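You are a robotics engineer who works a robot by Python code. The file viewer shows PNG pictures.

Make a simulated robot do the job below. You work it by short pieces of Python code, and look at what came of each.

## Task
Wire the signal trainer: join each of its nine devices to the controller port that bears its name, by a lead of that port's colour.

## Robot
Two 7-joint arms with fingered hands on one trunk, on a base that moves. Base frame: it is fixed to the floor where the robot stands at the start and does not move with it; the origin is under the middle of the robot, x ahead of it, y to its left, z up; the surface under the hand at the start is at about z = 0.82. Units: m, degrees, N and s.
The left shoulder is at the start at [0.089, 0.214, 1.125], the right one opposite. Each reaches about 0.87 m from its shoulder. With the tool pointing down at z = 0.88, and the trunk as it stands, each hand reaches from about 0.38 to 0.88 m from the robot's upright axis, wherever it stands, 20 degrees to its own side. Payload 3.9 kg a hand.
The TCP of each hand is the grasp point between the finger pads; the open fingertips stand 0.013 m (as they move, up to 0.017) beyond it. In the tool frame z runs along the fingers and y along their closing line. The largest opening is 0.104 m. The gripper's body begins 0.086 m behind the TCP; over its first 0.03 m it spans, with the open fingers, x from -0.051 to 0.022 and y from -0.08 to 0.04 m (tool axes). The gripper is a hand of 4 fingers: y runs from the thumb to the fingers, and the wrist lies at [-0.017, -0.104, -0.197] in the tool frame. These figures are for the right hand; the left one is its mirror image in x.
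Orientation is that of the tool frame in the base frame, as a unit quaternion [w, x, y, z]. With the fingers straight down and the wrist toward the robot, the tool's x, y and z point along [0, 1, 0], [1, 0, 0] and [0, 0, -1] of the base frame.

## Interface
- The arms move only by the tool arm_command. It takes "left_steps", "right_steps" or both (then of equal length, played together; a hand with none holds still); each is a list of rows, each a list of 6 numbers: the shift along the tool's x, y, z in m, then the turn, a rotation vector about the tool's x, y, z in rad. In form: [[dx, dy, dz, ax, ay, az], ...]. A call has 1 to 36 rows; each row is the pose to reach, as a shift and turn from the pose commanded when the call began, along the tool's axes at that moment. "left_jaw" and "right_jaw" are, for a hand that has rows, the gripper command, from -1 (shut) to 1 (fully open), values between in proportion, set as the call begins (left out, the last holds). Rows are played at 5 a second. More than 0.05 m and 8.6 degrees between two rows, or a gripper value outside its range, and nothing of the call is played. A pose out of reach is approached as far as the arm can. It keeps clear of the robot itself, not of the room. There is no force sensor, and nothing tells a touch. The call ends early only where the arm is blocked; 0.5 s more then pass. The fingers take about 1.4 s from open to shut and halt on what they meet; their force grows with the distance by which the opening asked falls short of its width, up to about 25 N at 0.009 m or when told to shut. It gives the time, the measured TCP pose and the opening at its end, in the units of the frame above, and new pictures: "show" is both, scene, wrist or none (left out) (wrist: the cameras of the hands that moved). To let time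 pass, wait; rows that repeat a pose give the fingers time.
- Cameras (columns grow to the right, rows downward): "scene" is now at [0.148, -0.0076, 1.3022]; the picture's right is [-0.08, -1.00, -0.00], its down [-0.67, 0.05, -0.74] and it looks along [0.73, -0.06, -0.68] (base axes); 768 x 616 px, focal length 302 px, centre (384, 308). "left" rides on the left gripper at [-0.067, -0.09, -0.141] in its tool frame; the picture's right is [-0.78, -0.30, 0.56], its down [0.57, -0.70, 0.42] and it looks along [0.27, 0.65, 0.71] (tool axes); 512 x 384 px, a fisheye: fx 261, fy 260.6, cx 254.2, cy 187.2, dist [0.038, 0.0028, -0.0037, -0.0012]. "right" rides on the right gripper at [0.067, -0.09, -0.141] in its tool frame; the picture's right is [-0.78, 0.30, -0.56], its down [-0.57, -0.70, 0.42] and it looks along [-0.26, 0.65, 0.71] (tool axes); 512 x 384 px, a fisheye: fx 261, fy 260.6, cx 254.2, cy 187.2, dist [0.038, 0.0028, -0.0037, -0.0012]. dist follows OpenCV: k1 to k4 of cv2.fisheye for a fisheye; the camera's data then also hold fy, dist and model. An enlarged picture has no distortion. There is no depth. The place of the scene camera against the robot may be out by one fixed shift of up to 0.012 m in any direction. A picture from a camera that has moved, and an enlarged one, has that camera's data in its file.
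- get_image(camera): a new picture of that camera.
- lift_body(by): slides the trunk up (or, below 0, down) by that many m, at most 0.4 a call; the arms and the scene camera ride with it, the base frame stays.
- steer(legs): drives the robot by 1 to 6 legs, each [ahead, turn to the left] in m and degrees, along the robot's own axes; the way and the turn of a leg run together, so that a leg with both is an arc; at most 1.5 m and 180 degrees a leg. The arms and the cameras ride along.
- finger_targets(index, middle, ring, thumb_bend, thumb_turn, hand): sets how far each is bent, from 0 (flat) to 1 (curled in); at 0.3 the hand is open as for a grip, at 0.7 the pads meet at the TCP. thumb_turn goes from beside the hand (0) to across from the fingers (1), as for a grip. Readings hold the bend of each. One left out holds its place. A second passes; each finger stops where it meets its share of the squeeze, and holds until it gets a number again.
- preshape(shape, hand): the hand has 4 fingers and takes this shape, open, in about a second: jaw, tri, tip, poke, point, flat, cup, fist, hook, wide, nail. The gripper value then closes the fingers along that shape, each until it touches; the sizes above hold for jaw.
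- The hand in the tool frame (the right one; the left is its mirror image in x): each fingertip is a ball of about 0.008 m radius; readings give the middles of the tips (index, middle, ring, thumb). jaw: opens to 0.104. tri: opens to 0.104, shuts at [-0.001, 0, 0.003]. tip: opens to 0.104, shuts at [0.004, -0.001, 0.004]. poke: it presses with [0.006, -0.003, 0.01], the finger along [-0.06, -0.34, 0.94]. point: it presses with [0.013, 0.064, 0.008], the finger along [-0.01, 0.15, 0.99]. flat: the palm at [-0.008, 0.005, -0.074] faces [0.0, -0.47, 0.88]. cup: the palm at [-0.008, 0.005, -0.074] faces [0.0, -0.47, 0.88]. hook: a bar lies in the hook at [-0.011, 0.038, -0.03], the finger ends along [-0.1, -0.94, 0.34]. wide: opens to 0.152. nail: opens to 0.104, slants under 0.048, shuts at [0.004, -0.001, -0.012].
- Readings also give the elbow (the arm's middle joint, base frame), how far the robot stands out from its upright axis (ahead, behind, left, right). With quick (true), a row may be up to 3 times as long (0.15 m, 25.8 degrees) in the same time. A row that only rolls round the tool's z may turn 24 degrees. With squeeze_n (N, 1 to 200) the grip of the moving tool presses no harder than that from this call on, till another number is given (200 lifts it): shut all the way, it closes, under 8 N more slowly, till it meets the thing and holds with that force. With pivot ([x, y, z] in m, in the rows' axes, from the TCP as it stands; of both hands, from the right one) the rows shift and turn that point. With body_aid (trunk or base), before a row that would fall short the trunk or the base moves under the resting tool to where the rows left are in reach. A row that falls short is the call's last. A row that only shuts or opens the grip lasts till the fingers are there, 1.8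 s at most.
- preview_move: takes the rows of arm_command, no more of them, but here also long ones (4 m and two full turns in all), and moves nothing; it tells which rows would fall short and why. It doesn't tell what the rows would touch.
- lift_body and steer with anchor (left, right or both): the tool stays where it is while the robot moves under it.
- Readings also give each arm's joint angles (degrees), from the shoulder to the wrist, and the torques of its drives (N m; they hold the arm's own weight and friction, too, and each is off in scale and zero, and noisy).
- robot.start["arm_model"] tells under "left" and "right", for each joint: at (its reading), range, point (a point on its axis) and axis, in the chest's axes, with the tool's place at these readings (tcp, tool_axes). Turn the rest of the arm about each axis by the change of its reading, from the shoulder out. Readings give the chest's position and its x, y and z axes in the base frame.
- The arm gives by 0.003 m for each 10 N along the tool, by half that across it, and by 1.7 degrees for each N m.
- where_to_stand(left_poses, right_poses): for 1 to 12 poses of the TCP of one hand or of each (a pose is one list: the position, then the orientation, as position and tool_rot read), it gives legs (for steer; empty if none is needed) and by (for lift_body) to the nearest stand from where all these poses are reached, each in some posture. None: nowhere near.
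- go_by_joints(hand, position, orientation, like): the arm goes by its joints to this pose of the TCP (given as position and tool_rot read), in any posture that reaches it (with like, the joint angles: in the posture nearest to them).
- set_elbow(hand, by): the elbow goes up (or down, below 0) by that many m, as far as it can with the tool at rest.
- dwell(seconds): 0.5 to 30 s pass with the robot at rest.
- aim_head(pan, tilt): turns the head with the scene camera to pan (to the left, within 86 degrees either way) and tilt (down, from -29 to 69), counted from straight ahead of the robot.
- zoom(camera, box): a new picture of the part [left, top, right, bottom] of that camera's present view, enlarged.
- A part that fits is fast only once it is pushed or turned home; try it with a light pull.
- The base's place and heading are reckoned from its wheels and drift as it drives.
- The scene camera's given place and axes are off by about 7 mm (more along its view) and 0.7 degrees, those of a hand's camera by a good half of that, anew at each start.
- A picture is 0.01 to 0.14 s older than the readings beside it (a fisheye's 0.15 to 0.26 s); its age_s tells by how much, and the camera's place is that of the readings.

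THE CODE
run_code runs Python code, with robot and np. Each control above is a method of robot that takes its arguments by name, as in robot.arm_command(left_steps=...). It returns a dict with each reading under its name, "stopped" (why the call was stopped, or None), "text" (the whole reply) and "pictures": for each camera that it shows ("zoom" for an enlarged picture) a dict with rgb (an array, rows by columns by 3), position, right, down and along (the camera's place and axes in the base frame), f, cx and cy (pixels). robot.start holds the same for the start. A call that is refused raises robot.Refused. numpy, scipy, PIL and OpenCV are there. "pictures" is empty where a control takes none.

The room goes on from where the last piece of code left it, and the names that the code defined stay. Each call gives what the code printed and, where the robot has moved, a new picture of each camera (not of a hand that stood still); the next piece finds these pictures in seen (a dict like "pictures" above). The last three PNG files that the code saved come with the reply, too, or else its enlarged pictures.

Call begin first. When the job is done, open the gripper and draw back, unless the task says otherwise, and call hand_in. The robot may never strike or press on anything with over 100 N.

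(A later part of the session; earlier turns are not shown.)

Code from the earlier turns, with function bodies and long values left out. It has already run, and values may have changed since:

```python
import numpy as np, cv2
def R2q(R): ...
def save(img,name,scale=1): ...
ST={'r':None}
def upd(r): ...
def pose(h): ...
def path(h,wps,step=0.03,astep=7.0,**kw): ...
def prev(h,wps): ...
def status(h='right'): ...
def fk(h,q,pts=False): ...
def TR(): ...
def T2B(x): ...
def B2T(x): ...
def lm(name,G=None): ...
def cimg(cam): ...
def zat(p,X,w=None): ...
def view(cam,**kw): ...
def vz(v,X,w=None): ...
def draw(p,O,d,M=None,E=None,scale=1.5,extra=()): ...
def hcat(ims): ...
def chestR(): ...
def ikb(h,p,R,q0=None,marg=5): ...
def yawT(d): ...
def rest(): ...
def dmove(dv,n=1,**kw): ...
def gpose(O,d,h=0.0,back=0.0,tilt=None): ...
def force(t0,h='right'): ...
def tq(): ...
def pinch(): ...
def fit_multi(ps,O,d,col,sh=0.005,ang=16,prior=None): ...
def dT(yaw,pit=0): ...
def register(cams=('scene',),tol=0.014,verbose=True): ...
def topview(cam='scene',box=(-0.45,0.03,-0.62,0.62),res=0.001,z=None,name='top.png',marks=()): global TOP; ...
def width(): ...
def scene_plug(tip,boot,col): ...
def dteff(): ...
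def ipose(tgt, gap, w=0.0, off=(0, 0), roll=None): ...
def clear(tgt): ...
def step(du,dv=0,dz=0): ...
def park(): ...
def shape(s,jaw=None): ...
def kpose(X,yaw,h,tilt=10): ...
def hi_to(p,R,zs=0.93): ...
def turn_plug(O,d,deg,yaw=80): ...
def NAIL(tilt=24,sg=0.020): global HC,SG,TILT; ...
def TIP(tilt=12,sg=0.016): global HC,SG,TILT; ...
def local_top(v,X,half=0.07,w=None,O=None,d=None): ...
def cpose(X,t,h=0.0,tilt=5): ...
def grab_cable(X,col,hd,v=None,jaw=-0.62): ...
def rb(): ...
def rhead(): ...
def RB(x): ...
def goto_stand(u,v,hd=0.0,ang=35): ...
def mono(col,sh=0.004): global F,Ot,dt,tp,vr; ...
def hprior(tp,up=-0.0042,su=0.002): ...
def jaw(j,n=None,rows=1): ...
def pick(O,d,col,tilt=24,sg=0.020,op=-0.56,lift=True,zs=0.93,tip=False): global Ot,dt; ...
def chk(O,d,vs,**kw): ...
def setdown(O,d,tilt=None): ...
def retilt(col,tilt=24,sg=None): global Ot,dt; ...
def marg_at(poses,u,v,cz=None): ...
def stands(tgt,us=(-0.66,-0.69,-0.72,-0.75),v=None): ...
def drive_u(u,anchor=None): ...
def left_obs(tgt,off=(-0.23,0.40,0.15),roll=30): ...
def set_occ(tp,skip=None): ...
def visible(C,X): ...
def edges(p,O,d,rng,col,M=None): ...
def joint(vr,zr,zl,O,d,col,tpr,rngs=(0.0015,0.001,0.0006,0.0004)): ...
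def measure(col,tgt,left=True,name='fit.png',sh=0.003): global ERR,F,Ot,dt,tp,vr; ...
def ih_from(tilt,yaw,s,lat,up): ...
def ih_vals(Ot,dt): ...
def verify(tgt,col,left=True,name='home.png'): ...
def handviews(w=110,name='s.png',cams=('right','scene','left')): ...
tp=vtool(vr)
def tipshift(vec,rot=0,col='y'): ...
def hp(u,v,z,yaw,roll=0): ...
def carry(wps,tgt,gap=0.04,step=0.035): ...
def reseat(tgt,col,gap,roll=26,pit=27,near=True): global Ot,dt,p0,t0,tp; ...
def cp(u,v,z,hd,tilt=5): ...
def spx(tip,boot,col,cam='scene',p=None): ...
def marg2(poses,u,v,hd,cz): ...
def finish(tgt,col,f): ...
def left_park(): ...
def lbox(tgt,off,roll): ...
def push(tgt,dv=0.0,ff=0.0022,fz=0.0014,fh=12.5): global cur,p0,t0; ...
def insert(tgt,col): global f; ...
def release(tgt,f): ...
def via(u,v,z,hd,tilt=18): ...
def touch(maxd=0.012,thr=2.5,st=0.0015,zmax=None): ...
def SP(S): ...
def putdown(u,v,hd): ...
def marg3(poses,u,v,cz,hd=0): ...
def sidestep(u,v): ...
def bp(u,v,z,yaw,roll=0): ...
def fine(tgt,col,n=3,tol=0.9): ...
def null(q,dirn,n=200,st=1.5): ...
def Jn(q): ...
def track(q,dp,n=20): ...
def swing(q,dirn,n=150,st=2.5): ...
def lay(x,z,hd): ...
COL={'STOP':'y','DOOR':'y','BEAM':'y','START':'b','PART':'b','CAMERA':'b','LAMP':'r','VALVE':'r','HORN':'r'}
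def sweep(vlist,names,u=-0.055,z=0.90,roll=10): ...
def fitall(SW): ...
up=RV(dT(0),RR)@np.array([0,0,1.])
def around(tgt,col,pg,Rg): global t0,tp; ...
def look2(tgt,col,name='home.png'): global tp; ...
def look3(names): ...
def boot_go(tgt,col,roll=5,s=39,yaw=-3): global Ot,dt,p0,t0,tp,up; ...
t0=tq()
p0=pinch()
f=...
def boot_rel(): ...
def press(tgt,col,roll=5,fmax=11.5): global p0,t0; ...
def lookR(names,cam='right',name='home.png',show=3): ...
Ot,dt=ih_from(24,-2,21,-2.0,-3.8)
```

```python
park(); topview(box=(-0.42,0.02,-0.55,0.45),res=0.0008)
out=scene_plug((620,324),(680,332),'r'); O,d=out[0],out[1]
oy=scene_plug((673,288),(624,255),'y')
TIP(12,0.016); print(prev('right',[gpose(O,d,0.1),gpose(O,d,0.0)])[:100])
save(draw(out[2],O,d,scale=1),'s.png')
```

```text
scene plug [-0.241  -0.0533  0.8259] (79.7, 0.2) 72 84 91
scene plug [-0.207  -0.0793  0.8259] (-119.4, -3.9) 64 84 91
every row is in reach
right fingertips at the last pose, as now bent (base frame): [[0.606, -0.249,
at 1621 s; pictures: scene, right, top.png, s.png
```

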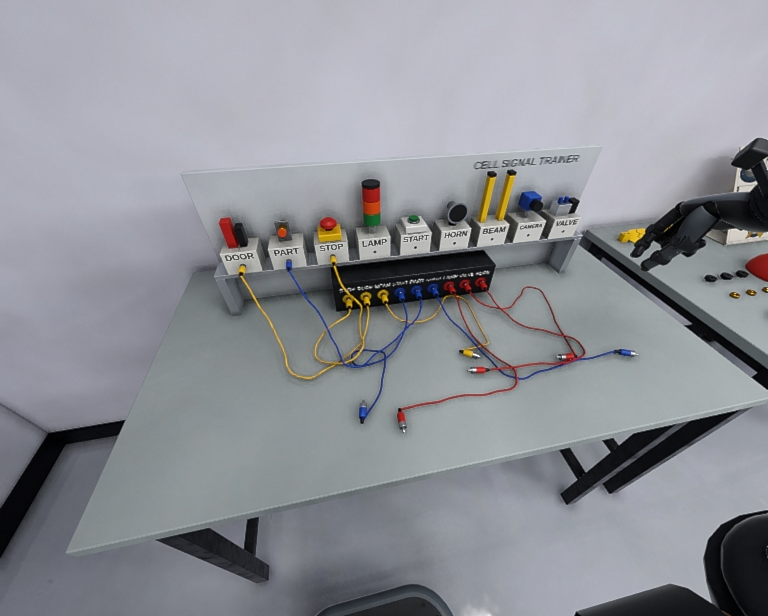

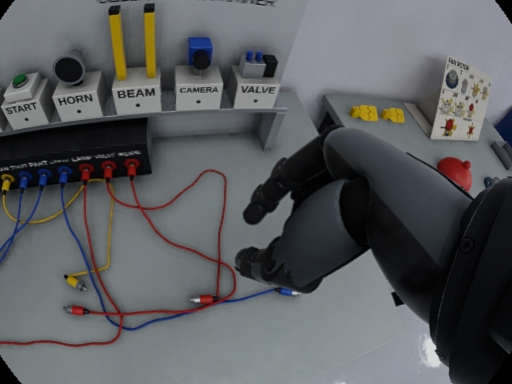

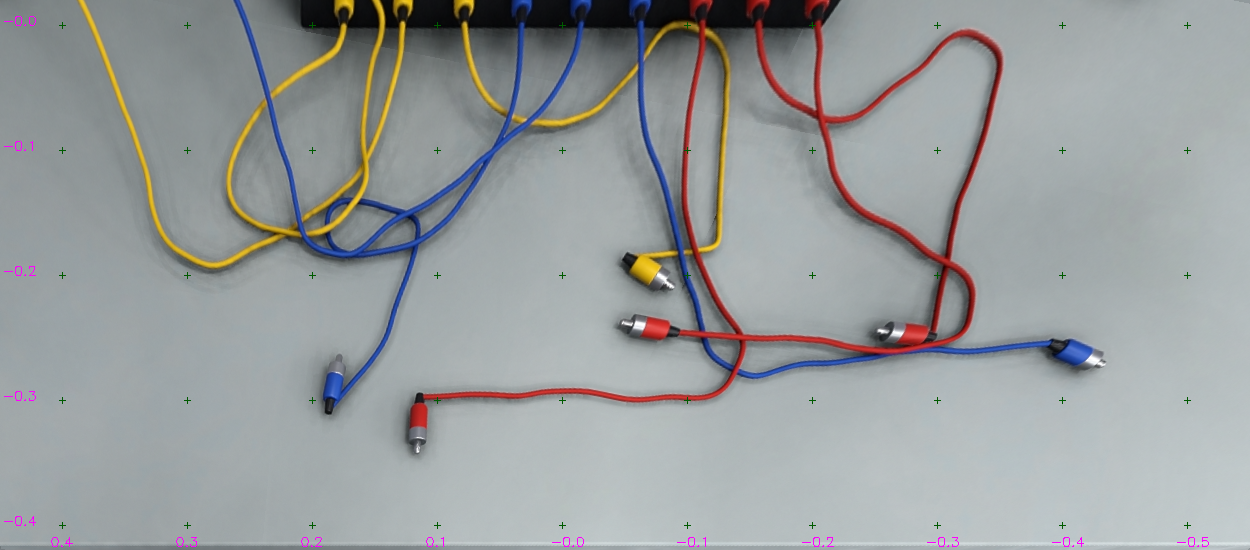

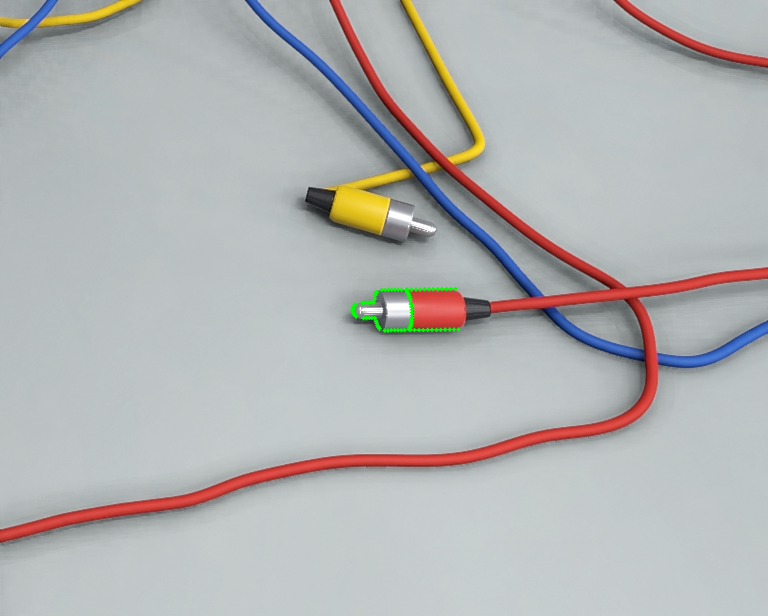

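```python
via(-0.25,-0.15,1.0,80,12)
res=pick(O,d,'r',tilt=12,sg=0.016,op=-0.61,tip=True,lift=False); print(res, width())
O,d=tipshift((0.015,0.085),0,'r')
```

```text
hover e [-0.2 -0.5 -0.1  1.3  0.4 -1.6] 2 plug [-0.2414 -0.0534  0.826 ] (79.7, -0.1) 79 81 90 moved [-0.5  0.1  0.1]
touch [-0.2443 -0.0688  0.8294] [ 0.5  0.2 -3.4] above axis 3.4
shut 27.9
inhand tilt 15.0 yaw -2.4 s 15.4 lat -2.3 up -2.1 60 65 [69] w 27.0 
True 27.0
w 25.3
now [-0.2268  0.03    0.8253] (83.2, 0.0) 81 83 93
at 1640 s; pictures: scene, right, pick.png
```

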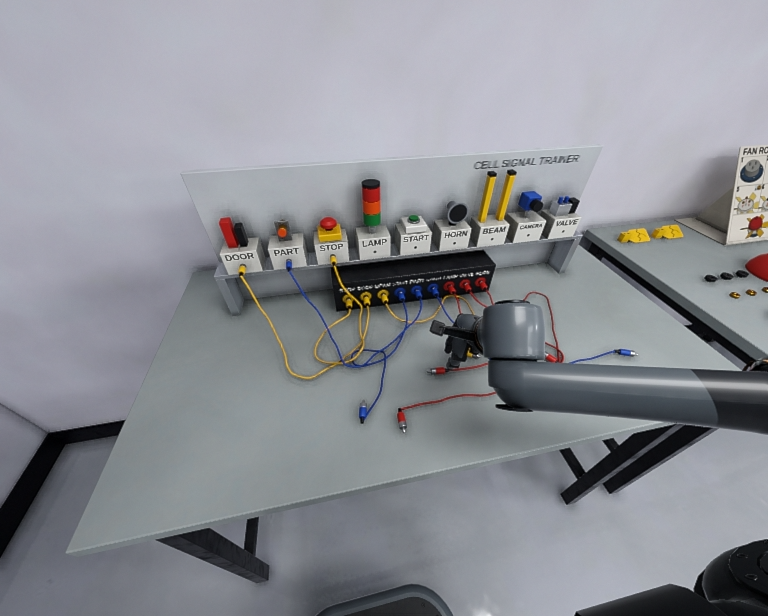

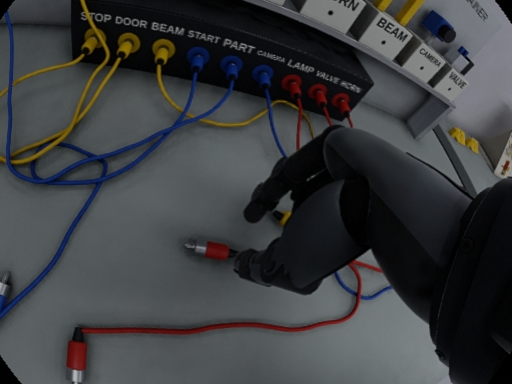

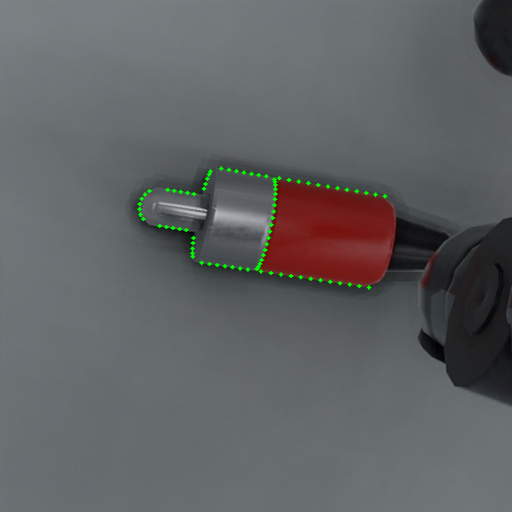

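```python
res=pick(O,d,'r',tilt=24,sg=0.0205); print(res,width())
tgt='d:HORN'; MINP=22
for ROLL in (25,30,35):
    ps=[ipose(tgt,0.07),ipose(tgt,0.04),ipose(tgt,-0.02,1)]
    print(ROLL,[ (cz,round(marg3(ps,*rb()[:2],cz)[0])) for cz in (1.13,1.18,1.22,1.26)]); clear(tgt)
status()
```

```text
hover e [-0.  -0.3 -0.3  0.9  0.9 -0.6] 2 plug [-0.2265  0.03    0.8248] (83.5, 0.4) 72 79 90 moved [ 0.3 -0.1 -0.5]
touch [-0.2277  0.0118  0.8288] [ 2.9  1.2 -5.1] above axis 2.9
shut 25.4
inhand tilt 24.7 yaw -9.1 s 18.3 lat -3.1 up -4.1 53 63 [62] w 24.7 
True 24.7
25 [(1.13, 9), (1.18, 10), (1.22, 10), (1.26, 14)]
cam at home [ 0.0533 -0.1057  1.1331] ik (array([ 81.325 ,  51.7249, -77.5266,  61.082 ,  81.7411, -86.2702, 149.8767]), np.float64(2.368695901620755e-05))
30 [(1.13, 12), (1.18, 11), (1.22, 12), (1.26, 14)]
cam at home [ 0.0533 -0.1204  1.1319] ik (array([ 80.7468,  52.5902, -75.8607,  59.8404,  85.5606, -84.9597, 147.7082]), np.float64(2.4053838163222365e-05))
35 [(1.13, 15), (1.18, 13), (1.22, 14), (1.26, 16)]
cam at home [ 0.0533 -0.135   1.1295] ik (array([ 79.876 ,  53.1541, -73.7121,  58.188 ,  89.1087, -84.0678, 145.3012]), np.float64(2.4157505142290575e-05))
right p [0.6278, -0.167, 0.8309] q [-0.137, 0.877, 0.432, 0.158] w 0.0062 J [9.3, 77.5, -40.3, 133.2, 26.7, -52.7, 98.8] elbow [0.193, -0.3477, 1.0764] chest [0.2135, 0.1691, 1.1497]
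at 1654 s; pictures: scene, right, pick.png
```

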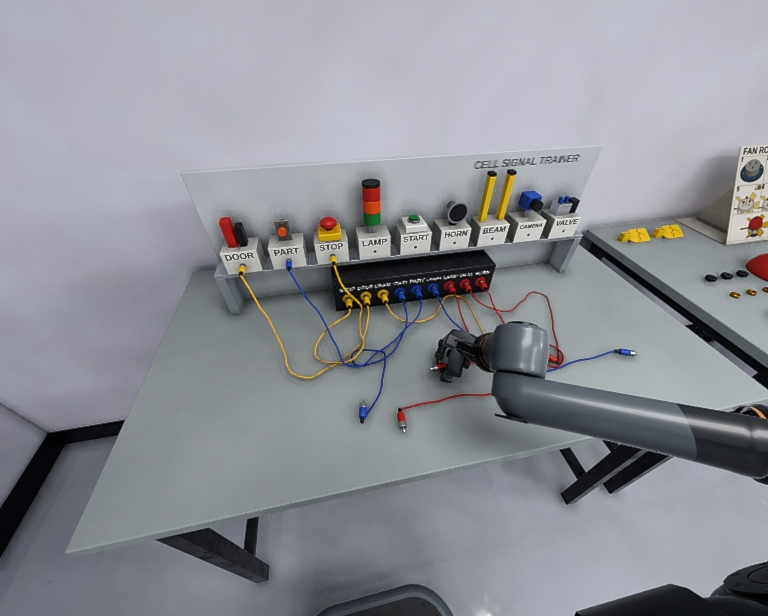

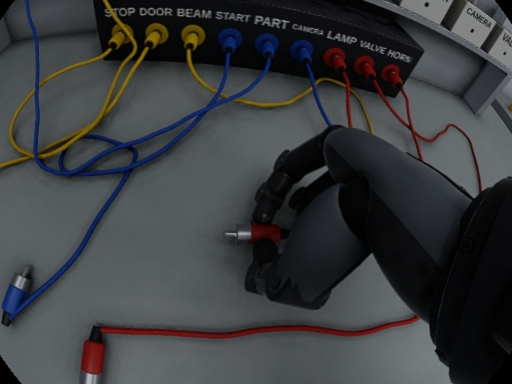

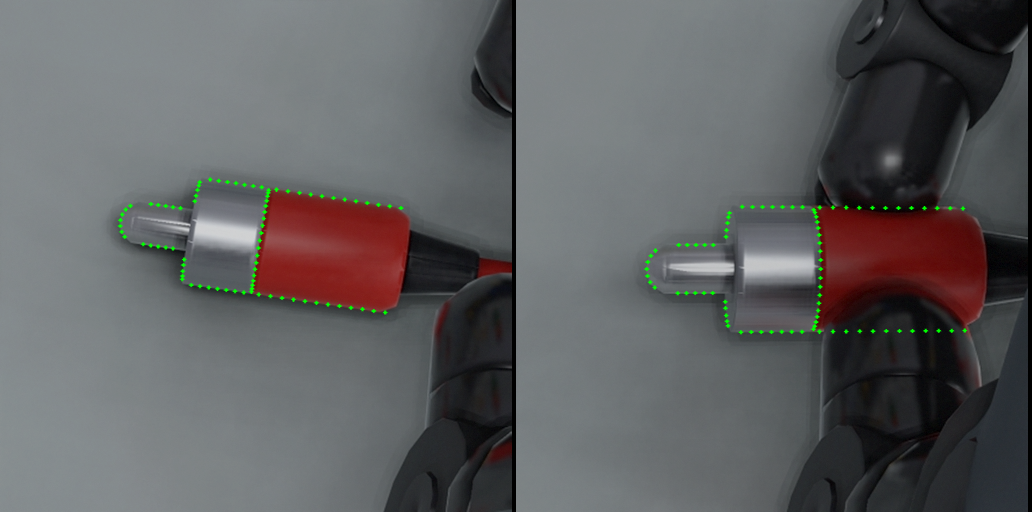

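```python
ROLL=29
wp=[hp(-0.22,0.0,0.92,83),hp(-0.20,-0.08,1.05,70),hp(-0.17,-0.20,1.13,35,10)]
print(prev('right',wp)[:100])
path('right',wp,step=0.025,astep=6); rest()
upd(robot.lift_body(by=0.08)); rest(); status(); print(width())
```

```text
every row is in reach
right fingertips at the last pose, as now bent (base frame): [[0.612, -0.405, 
right p [0.6091, -0.3941, 1.1997] q [-0.121, 0.975, -0.059, 0.177] w 0.0057 J [3.9, 127.4, 2.8, 113.8, 99.9, -70.9, 115.9] elbow [0.1805, -0.2915, 1.4054] chest [0.2115, 0.1697, 1.2267]
24.2
at 1661 s; pictures: scene, right, left
```

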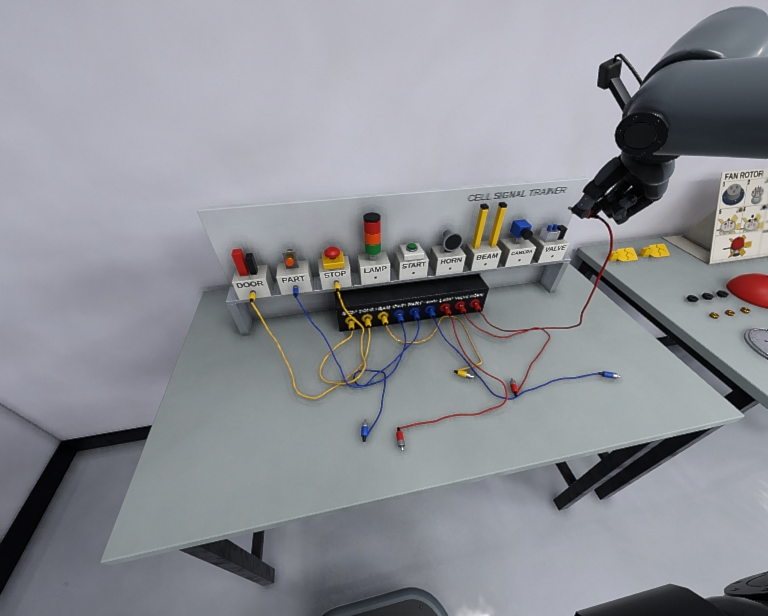

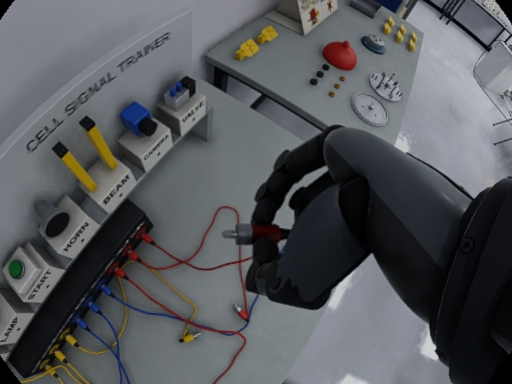

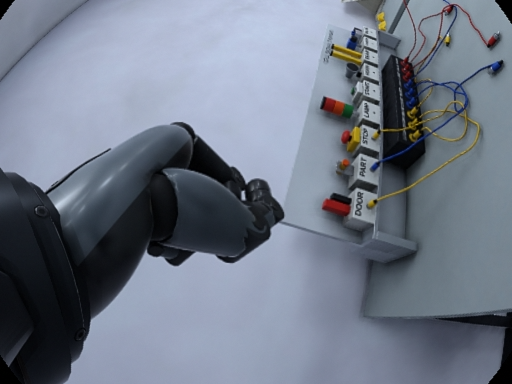

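```python
r=upd(robot.set_elbow(hand='right',by=-0.15)); rest(); status()
wp=[hp(-0.12,-0.24,1.10,25,15),hp(-0.10,-0.24,1.00,15,22)]
print(prev('right',wp)[:100])
path('right',wp,step=0.025,astep=6); rest(); status()
```

```text
right p [0.6089, -0.3941, 1.1997] q [-0.121, 0.975, -0.059, 0.177] w 0.0057 J [-42.3, 113.1, 55.5, 111.1, 87.2, -83.7, 116.7] elbow [0.1807, -0.3284, 1.3457] chest [0.212, 0.17, 1.2281]
every row is in reach
right fingertips at the last pose, as now bent (base frame): [[0.663, -0.459, 
right p [0.6644, -0.4451, 0.9907] q [-0.187, 0.935, -0.247, 0.173] w 0.005 J [-66.5, 140.4, 41.1, 87.5, 105.0, -52.5, 131.3] elbow [0.3062, -0.2982, 1.3544] chest [0.2119, 0.1701, 1.2282]
at 1667 s; pictures: scene, right
```

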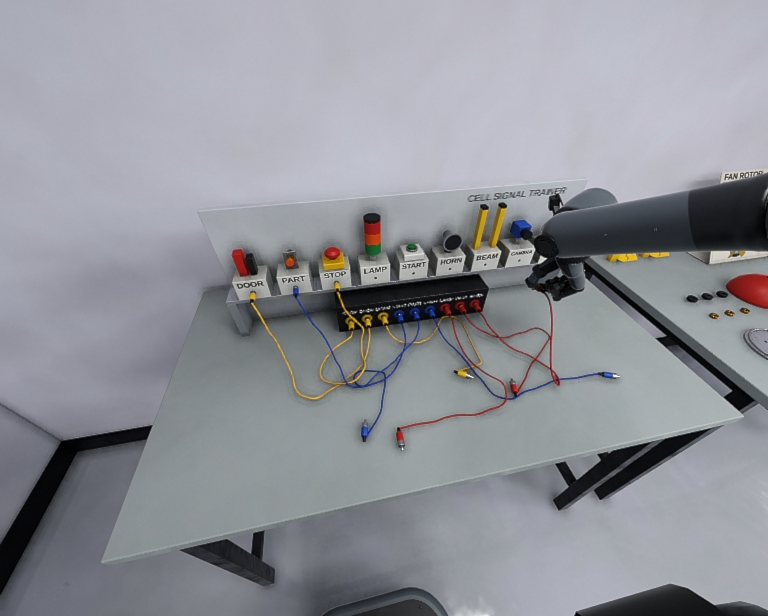

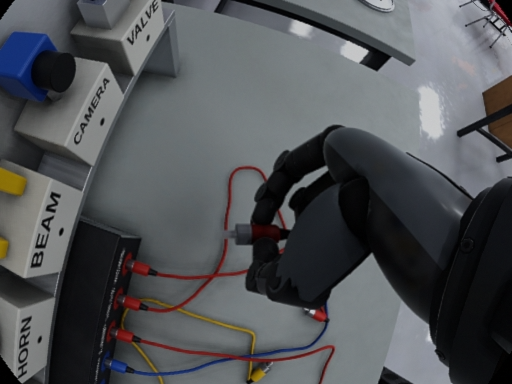

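```python
qn=np.array(ST['r']['right_joint angles']); C=chestR(); cc=np.array(ST['r']['chest position'])
def stray(qa,qb):
    P=np.array([B2T(cc+C@fk('right',qa+(qb-qa)*s)[0]) for s in np.linspace(0,1,21)]); return P
port=np.array([-0.04,-0.176,0.859])
pn,Rn=pose('right')
for (u,v,z,hd,ro) in [(-0.1,-0.24,1.0,15,22),(-0.16,-0.22,1.05,35,10),(-0.18,-0.2,1.05,60,0),(-0.15,-0.25,1.05,80,0),(-0.17,-0.2,1.2,35,10)]:
    p,R=hp(u,v,z,hd,ro); qb,e,ea,el=ikb('right',p,R,q0=np.array([45,60,-45,115,50,-90,115.]))
    P=stray(qn,qb); print((u,v,z,hd),qb.round(),round(e,4),P.min(0).round(2),P.max(0).round(2),'maxd',np.linalg.norm(P-port,axis=1).max().round(2))
    qa,e,ea,el=ikb('right',p,R,q0=qn,marg=2); P=stray(qa,qb); print('    from',qa.round(),P.min(0).round(2),P.max(0).round(2),'maxd',np.linalg.norm(P-port,axis=1).max().round(2))
```

```text
(-0.1, -0.24, 1.0, 15) [ 44.  84. -50.  96.  73. -79. 133.] 0.0 [-0.22 -0.43  0.99] [-0.12 -0.24  1.09] maxd 0.38
    from [-64. 143.  37.  87. 109. -51. 130.] [-0.22 -0.44  0.99] [-0.12 -0.24  1.09] maxd 0.38
(-0.16, -0.22, 1.05, 35) [ 13.  98. -19. 117.  66. -73. 123.] 0.0 [-0.2  -0.34  0.99] [-0.12 -0.23  1.07] maxd 0.31
    from [-32. 123.  16. 115.  79. -54. 129.] [-0.19 -0.27  1.04] [-0.17 -0.23  1.05] maxd 0.26
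(-0.18, -0.2, 1.05, 60) [-14.  82.  10. 123.  52. -67.  95.] 0.0 [-0.2  -0.32  0.99] [-0.12 -0.22  1.05] maxd 0.28
    from [-15.  83.  10. 123.  52. -66.  96.] [-0.19 -0.22  1.04] [-0.19 -0.22  1.04] maxd 0.24
(-0.15, -0.25, 1.05, 80) [ -4.  87.   3. 104.  76. -53.  58.] 0.0 [-0.18 -0.35  0.99] [-0.12 -0.24  1.08] maxd 0.31
    from [-34. 119.  13. 102. 102. -26.  59.] [-0.16 -0.29  1.04] [-0.15 -0.27  1.05] maxd 0.25
(-0.17, -0.2, 1.2, 35) [ 43. 108. -29. 117.  85. -85. 118.] 0.0 [-0.19 -0.31  0.99] [-0.12 -0.21  1.19] maxd 0.36
    from [ -5. 117.  15. 114.  91. -79. 118.] [-0.19 -0.22  1.19] [-0.18 -0.21  1.19] maxd 0.37
at 1667 s; pictures: none, as the robot has not moved
```

```python
p,R=hp(-0.13,-0.17,1.02,12,22); qb,e,ea,el=ikb('right',p,R,q0=np.array([65,60,-65,105,65,-85,140.]))
P=stray(qn,qb); print(qb.round(),round(e,4),P.min(0).round(2),P.max(0).round(2),'maxd',np.linalg.norm(P-port,axis=1).max().round(2))
if e<0.001 and np.linalg.norm(P-port,axis=1).max()<0.43 and P[:,0].max()<-0.1:
    r=upd(robot.go_by_joints(hand='right',position=[float(x) for x in p],orientation=[float(x) for x in R2q(R)],like=[float(x) for x in qb])); print(r['stopped']); rest(); status(); print(width())
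```

```text
[ 61.  92. -68. 113.  78. -79. 150.] 0.0 [-0.22 -0.39  0.99] [-0.12 -0.17  1.09] maxd 0.35
Traceback (most recent call last):
  File "code235", line 4, in <module>
    r=upd(robot.go_by_joints(hand='right',position=[float(x) for x in p],orientation=[float(x) for x in R2q(R)],like=[float(x) for x in qb])); print(r['stopped']); rest(); status(); print(width())
          ~~~~~~~~~~~~~~~~~~^^^^^^^^^^^^^^^^^^^^^^^^^^^^^^^^^^^^^^^^^^^^^^^^^^^^^^^^^^^^^^^^^^^^^^^^^^^^^^^^^^^^^^^^^^^^^^^^^^^^^^^^^^^^^^^^
Refused: it found no way there; nothing moved
at 1667 s; pictures: scene
```

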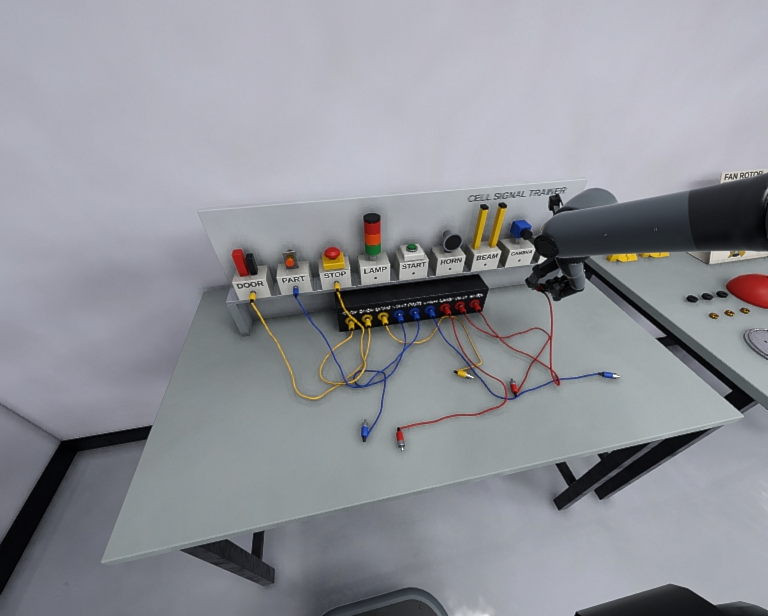

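```python
path('right',[hp(-0.18,-0.2,1.05,60,0)],step=0.025,astep=6); rest(); status()
def gbj(p,R,like,port,maxd=0.44,umax=-0.1):
    qn=np.array(ST['r']['right_joint angles']); qb,e,ea,el=ikb('right',p,R,q0=np.array(like,float))
    global C,cc
    C=chestR(); cc=np.array(ST['r']['chest position'])
    P=stray(qn,qb); md=np.linalg.norm(P-port,axis=1).max(); print(qb.round(),round(e,4),P.min(0).round(2),P.max(0).round(2),'maxd',md.round(2))
    if e<0.001 and md<maxd and P[:,0].max()<umax:
        try: r=upd(robot.go_by_joints(hand='right',position=[float(x) for x in p],orientation=[float(x) for x in R2q(R)],like=[float(x) for x in qb])); rest(); status(); print(width()); return True
        except robot.Refused as e: print('refused',e)
    return False
gbj(*hp(-0.14,-0.14,1.02,25,15),[60,65,-65,110,60,-85,140],port)
```

```text
right p [0.6063, -0.3998, 1.042] q [-0.09, 0.962, 0.168, 0.195] w 0.0054 J [-42.1, 102.4, 27.9, 121.7, 59.0, -49.9, 106.8] elbow [0.1413, -0.336, 1.2944] chest [0.2121, 0.1701, 1.2286]
[ 47.  90. -54. 119.  66. -81. 143.] 0.0 [-0.19 -0.22  1.01] [-0.16 -0.15  1.04] maxd 0.24
right p [0.6536, -0.3417, 1.0097] q [-0.147, 0.962, -0.155, 0.173] w 0.0048 J [44.1, 89.0, -50.4, 119.2, 65.6, -82.5, 143.1] elbow [0.2439, -0.3575, 1.249] chest [0.2116, 0.1692, 1.2276]
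24.0
at 1674 s; pictures: scene, right
```

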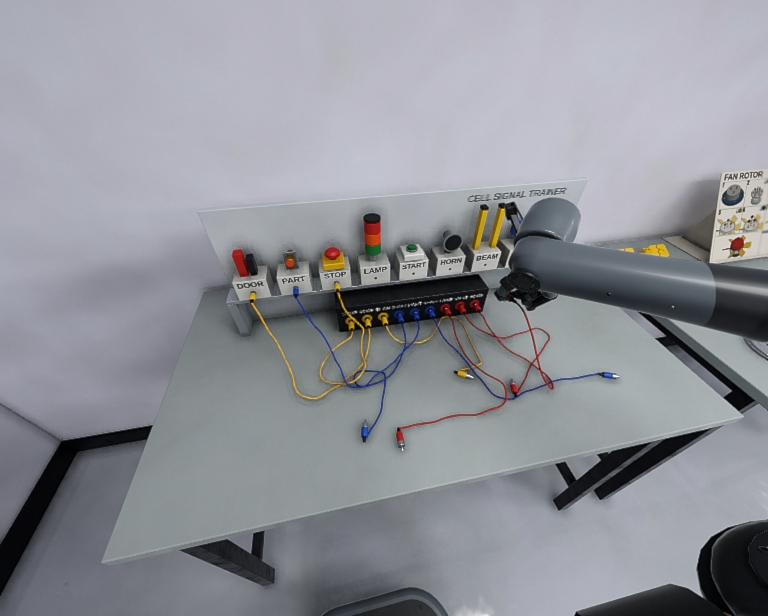

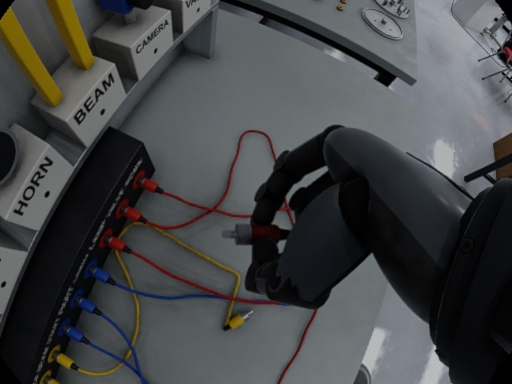

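```python
register(('scene',)); ROLL=29
carry([],tgt); status()
lbox(tgt,(-0.23,0.40,0.15),35)
print(left_obs(tgt,off=(-0.23,0.40,0.15),roll=35)); rest()
measure('r',tgt); clear(tgt)
```

```text
reg [4] [ 0.2 -0.  -0.1] cost 0.0 robot [-0.7187  0.2198] 0.3
w 23.9
right p [0.7858, -0.3288, 0.9547] q [-0.224, 0.878, -0.378, 0.19] w 0.0048 J [57.2, 57.3, -55.1, 80.4, 68.1, -87.8, 155.9] elbow [0.3826, -0.3109, 1.1752] chest [0.2119, 0.1692, 1.227]
left box [-0.15   0.168  1.049] [0.002 0.315 1.219] tcp [-0.041  0.214  1.078]
True
tilt 21.2 yaw -10.5 s 18.3 lat -3.3 up -4.0 | R (56, 67) L (47, 49) lm 2 3 e [0.3 0.  1.1] k -0.4% | tip [-41.8   -1.67   1.01] dir (-0.6, 3.9)
cam at home [ 0.062  -0.1189  1.1299] ik (array([ 74.5299,  44.348 , -73.9768,  49.716 ,  81.3719, -82.2434, 144.2419]), np.float64(9.630480183162495e-06))
at 1681 s; pictures: scene, right, left, fit.png
```

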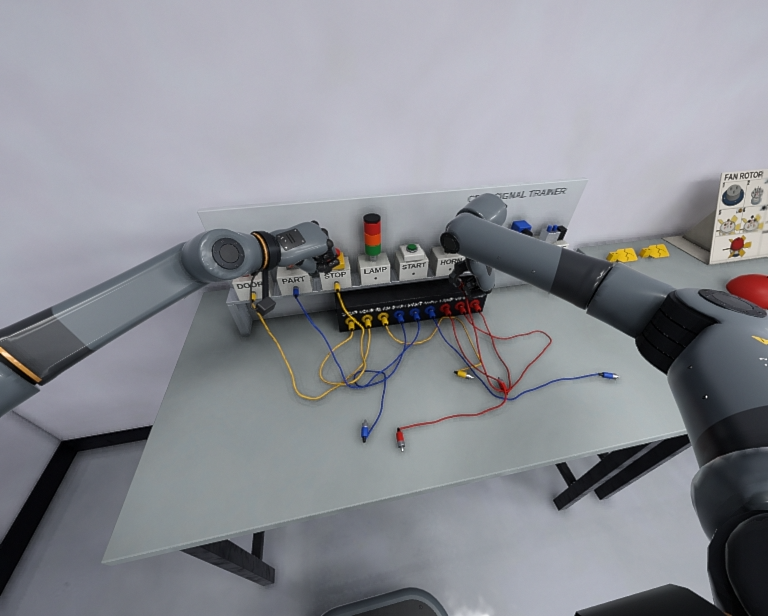

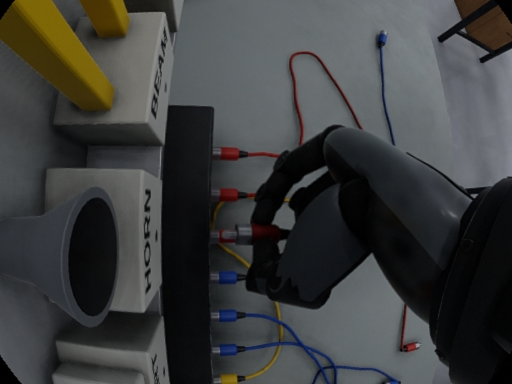

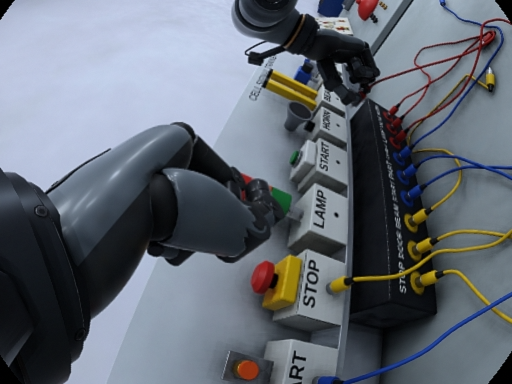

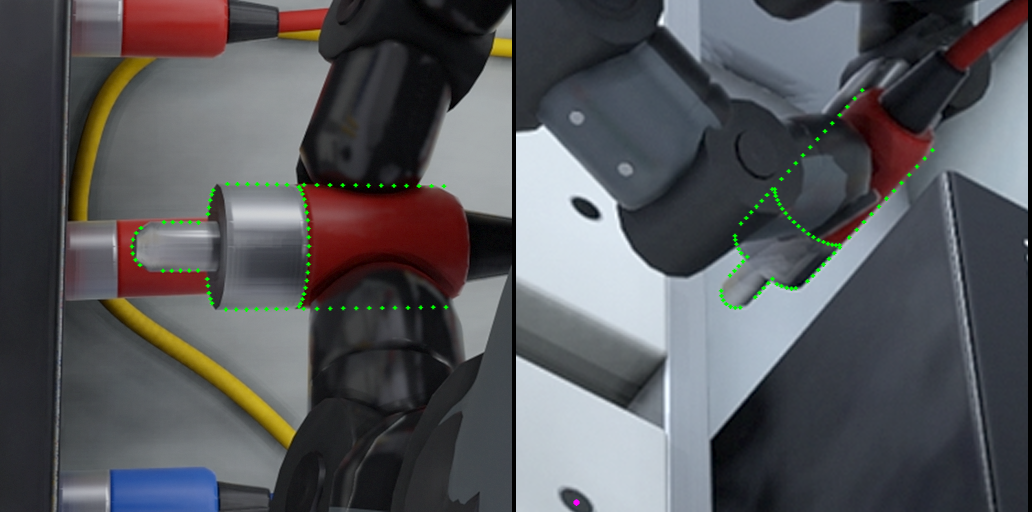

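```python
MINP=23
ok=fine(tgt,'r'); print(ok)
if ok: insert(tgt,'r')
```

```text
tilt 21.3 yaw -10.5 s 18.3 lat -3.3 up -4.0 | R (64, 66) L (38, 47) lm 0 2 e [-0.3 -0.  -0. ] k 0.2% | tip [-3.83  0.96 -0.23] dir (-0.8, 1.6)
tilt 21.1 yaw -10.3 s 18.3 lat -3.3 up -4.0 | R (52, 60) L (38, 43) lm 0 2 e [-0.1 -0.2 -0.4] k 0.1% | tip [-1.55 -0.57 -0.91] dir (-1.0, 1.6)
tilt 21.2 yaw -10.4 s 18.3 lat -3.3 up -4.0 | R (57, 59) L (39, 50) lm 0 2 e [-0.5  0.5  1.2] k 0.2% | tip [-2.8  -0.25 -0.05] dir (-1.0, 1.7)
True
0.5:0.2(1|-1.6,-0.2) -1.5:0.1(3|0.2,1.1) -3.5:1.7(5|-1.3,0.6) -5.5:2.7(6|-1.2,0.8) -7.5:4.2(8|-1.1,0.9) -9.5:5.2(9|-0.5,2.6) -11.5:6.4(9|0.1,0.4) -13.5:7.3(11|0.7,0.8) -15.5:6.4(14|-1.9,1.4) -17.0:6.5(15|0.9,1.9) -18.3:8.5(15|0.9,1.8) -19.6:10.8(15|0.9,1.7) -20.9:11.3(15|0.9,1.6) -22.0:11.6(17|0.1,0.3) -23.2:12.9(18|-1.5,0.8)
F [12.9 -1.4  3.1] fb [-1.5 -2. ]
at 1695 s; pictures: scene, right, left, fit.png, home.png
```

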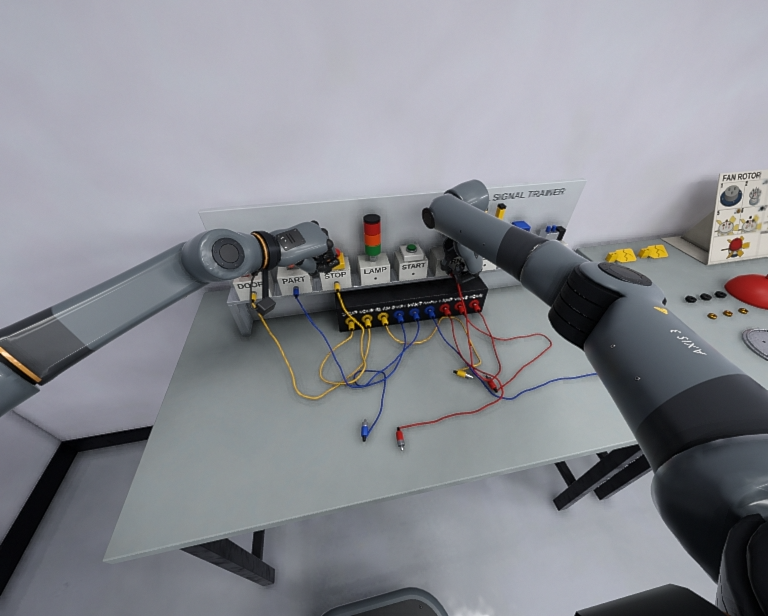

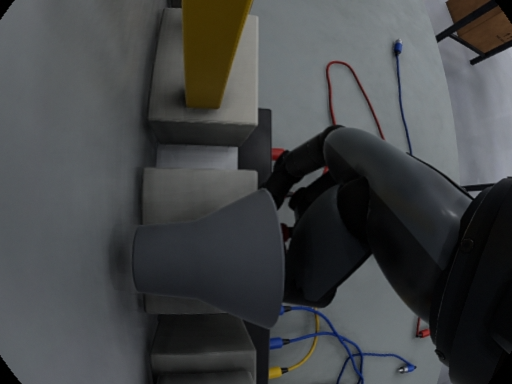

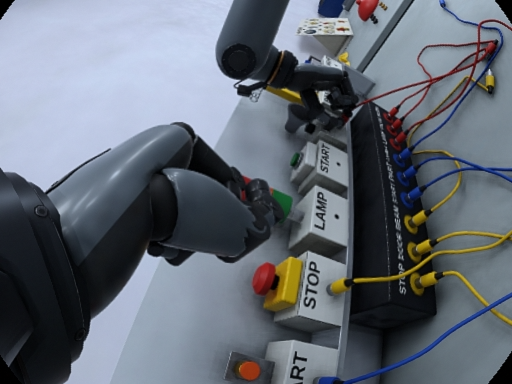

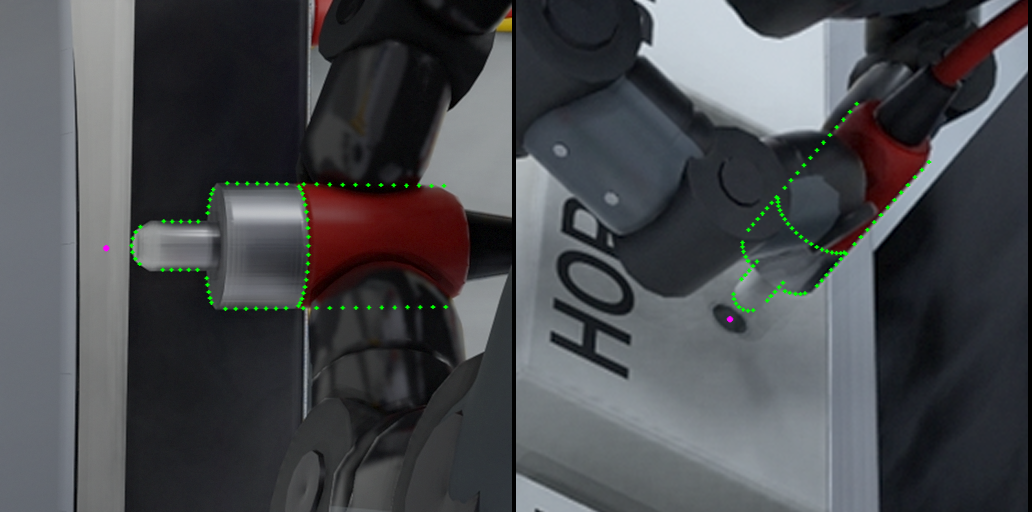

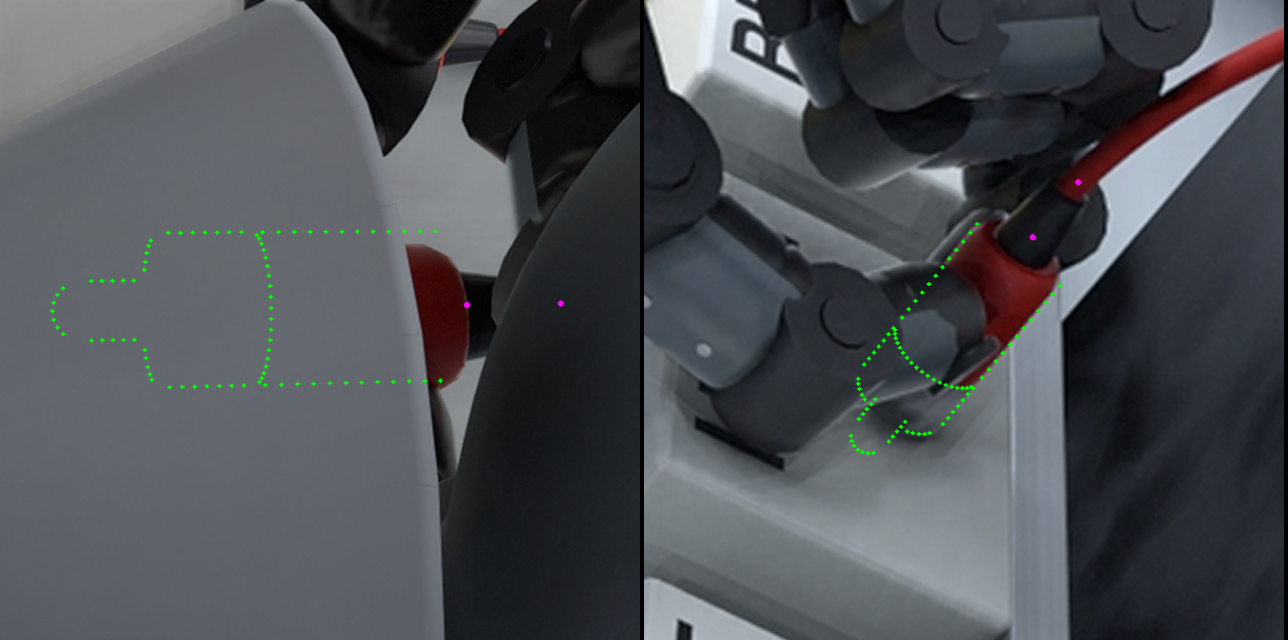

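```python
release(tgt,f); verify(tgt,'r')
```

```text
eased [ 2.5 -0.9  1.8]
VERIFY d:HORN [-0.47 -0.01  0.19] (2.0, 0.9) 101 113
at 1700 s; pictures: scene, right, home.png
```

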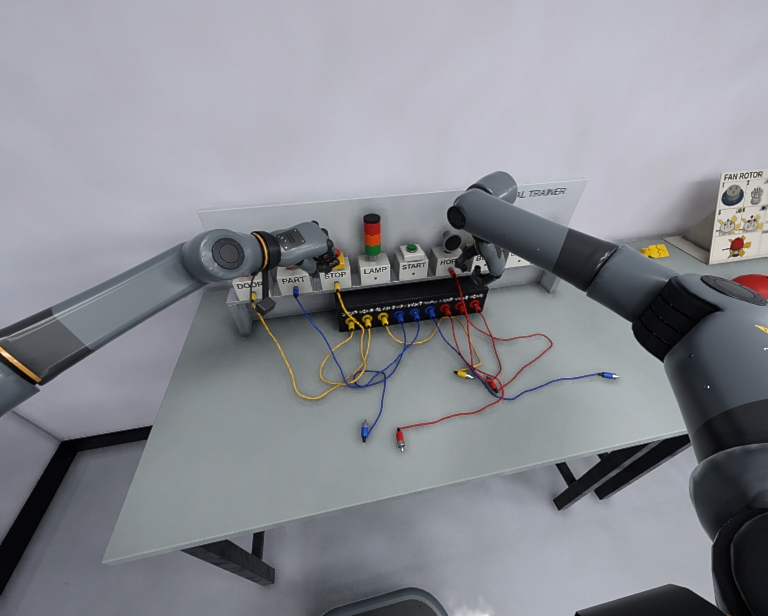

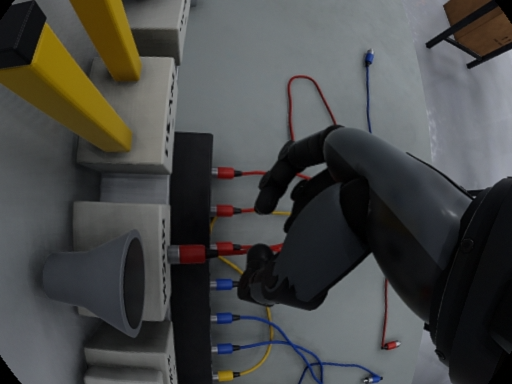

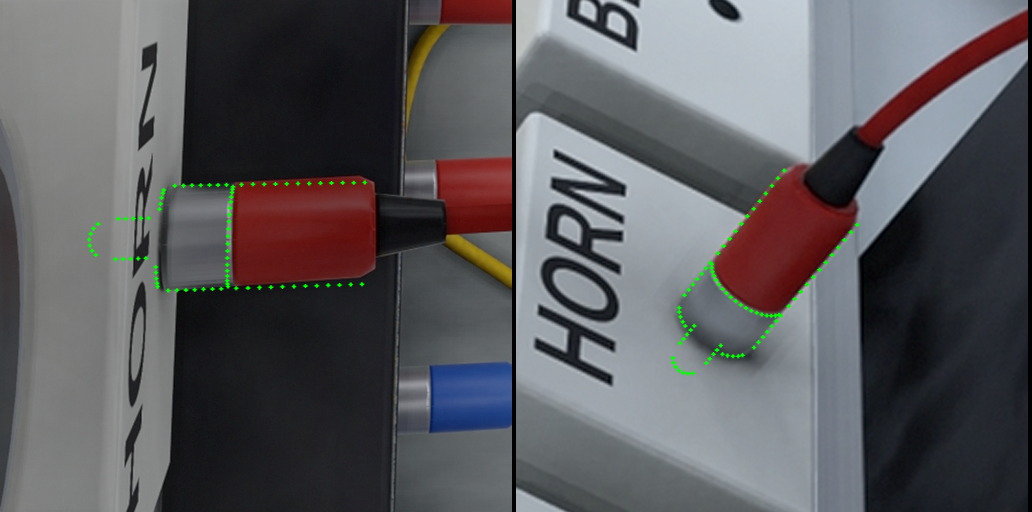

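```python
PR=cimg('right')
dmove([0,0,0.02]-dT(0)*0.03,2); left_park(); park(); status()
topview(box=(-0.42,0.02,-0.55,0.45),res=0.0008)
P=cimg('scene'); z=zat(P,T2B((-0.21,-0.13,0.83))); save(z['rgb'],'s.png')
```

```text
right p [0.5221, -0.4636, 1.0778] q [-0.106, 0.925, 0.329, 0.16] w 0.0245 J [38.4, 132.1, -59.8, 118.7, 112.1, -26.7, 46.1] elbow [0.1207, -0.2786, 1.3954] chest [0.2125, 0.1694, 1.2269]
at 1708 s; pictures: scene, right, left, top.png, s.png
```

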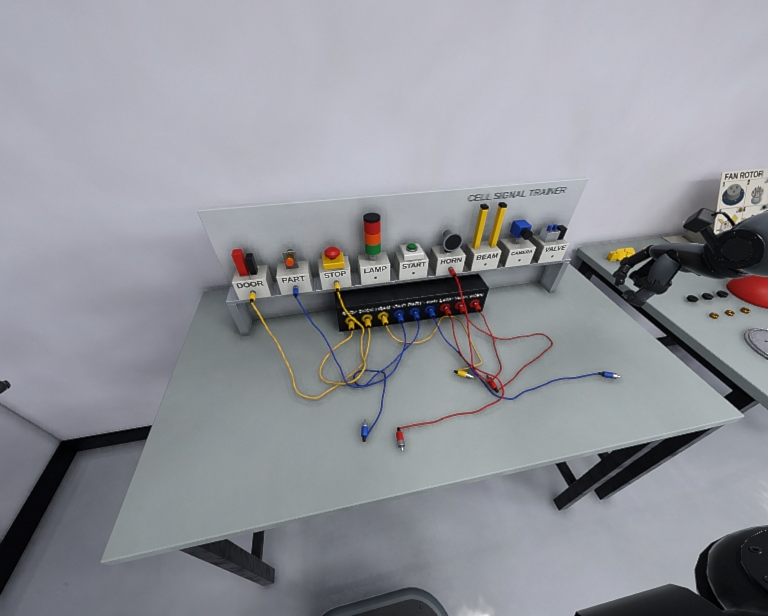

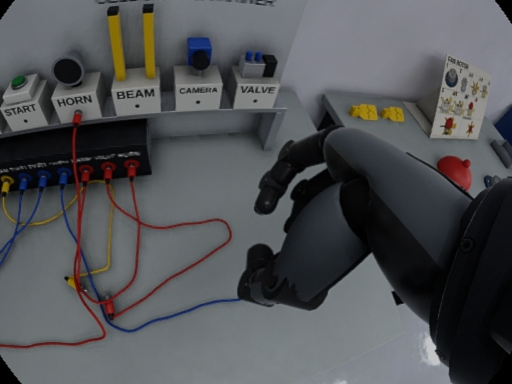

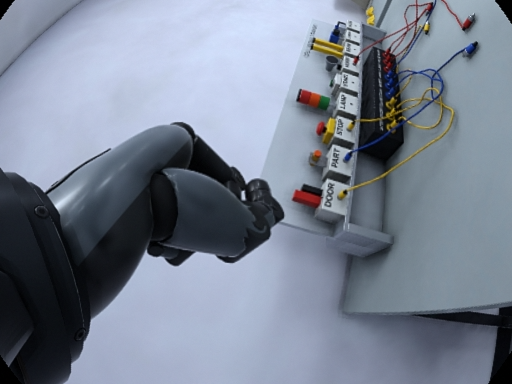

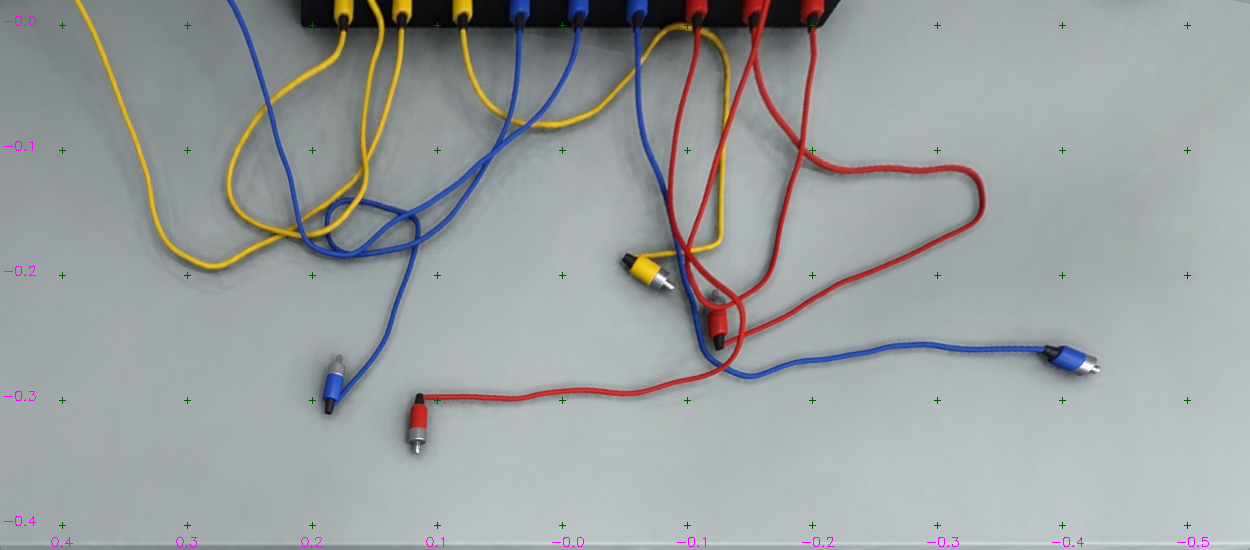

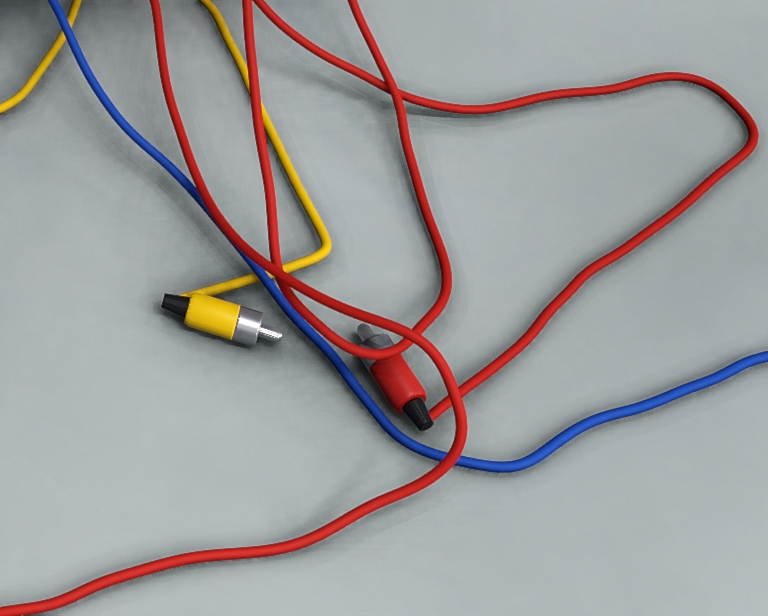

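```python
for (bu,bv) in [(-0.72,0.22),(-0.66,0.22),(-0.66,0.10),(-0.66,0.35)]:
  for (u,v) in [(-0.2,-0.07),(-0.22,0.04)]:
    row=[]
    for hd in range(-120,241,30):
        TIP(0,0.016); ps=[gpose(T2B((u,v,0.826)),dT(hd),0.0)]
        row.append('%d:%d'%(hd,marg3(ps,bu,bv,1.13)[0]))
    print((bu,bv),(u,v),' '.join(row))
```

```text
(-0.72, 0.22) (-0.2, -0.07) -120:21 -90:14 -60:13 -30:1 0:0 30:18 60:16 90:18 120:21 150:30 180:43 210:32 240:21
(-0.72, 0.22) (-0.22, 0.04) -120:28 -90:19 -60:15 -30:13 0:-1 30:8 60:11 90:17 120:13 150:20 180:30 210:40 240:28
(-0.66, 0.22) (-0.2, -0.07) -120:26 -90:19 -60:17 -30:8 0:0 30:7 60:9 90:8 120:10 150:18 180:30 210:35 240:26
(-0.66, 0.22) (-0.22, 0.04) -120:33 -90:24 -60:20 -30:19 0:4 30:0 60:0 90:8 120:4 150:8 180:18 210:28 240:33
(-0.66, 0.1) (-0.2, -0.07) -120:31 -90:23 -60:18 -30:18 0:2 30:1 60:5 90:11 120:7 150:11 180:21 210:33 240:31
(-0.66, 0.1) (-0.22, 0.04) -120:37 -90:26 -60:20 -30:18 0:10 30:-1 60:8 90:17 120:10 150:9 180:17 210:28 240:37
(-0.66, 0.35) (-0.2, -0.07) -120:18 -90:14 -60:10 -30:-1 0:13 30:13 60:13 90:17 120:23 150:37 180:50 210:26 240:18
(-0.66, 0.35) (-0.22, 0.04) -120:26 -90:20 -60:17 -30:8 0:0 30:4 60:8 90:6 120:12 150:17 180:28 210:35 240:26
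at 1708 s; pictures: none, as the robot has not moved
```

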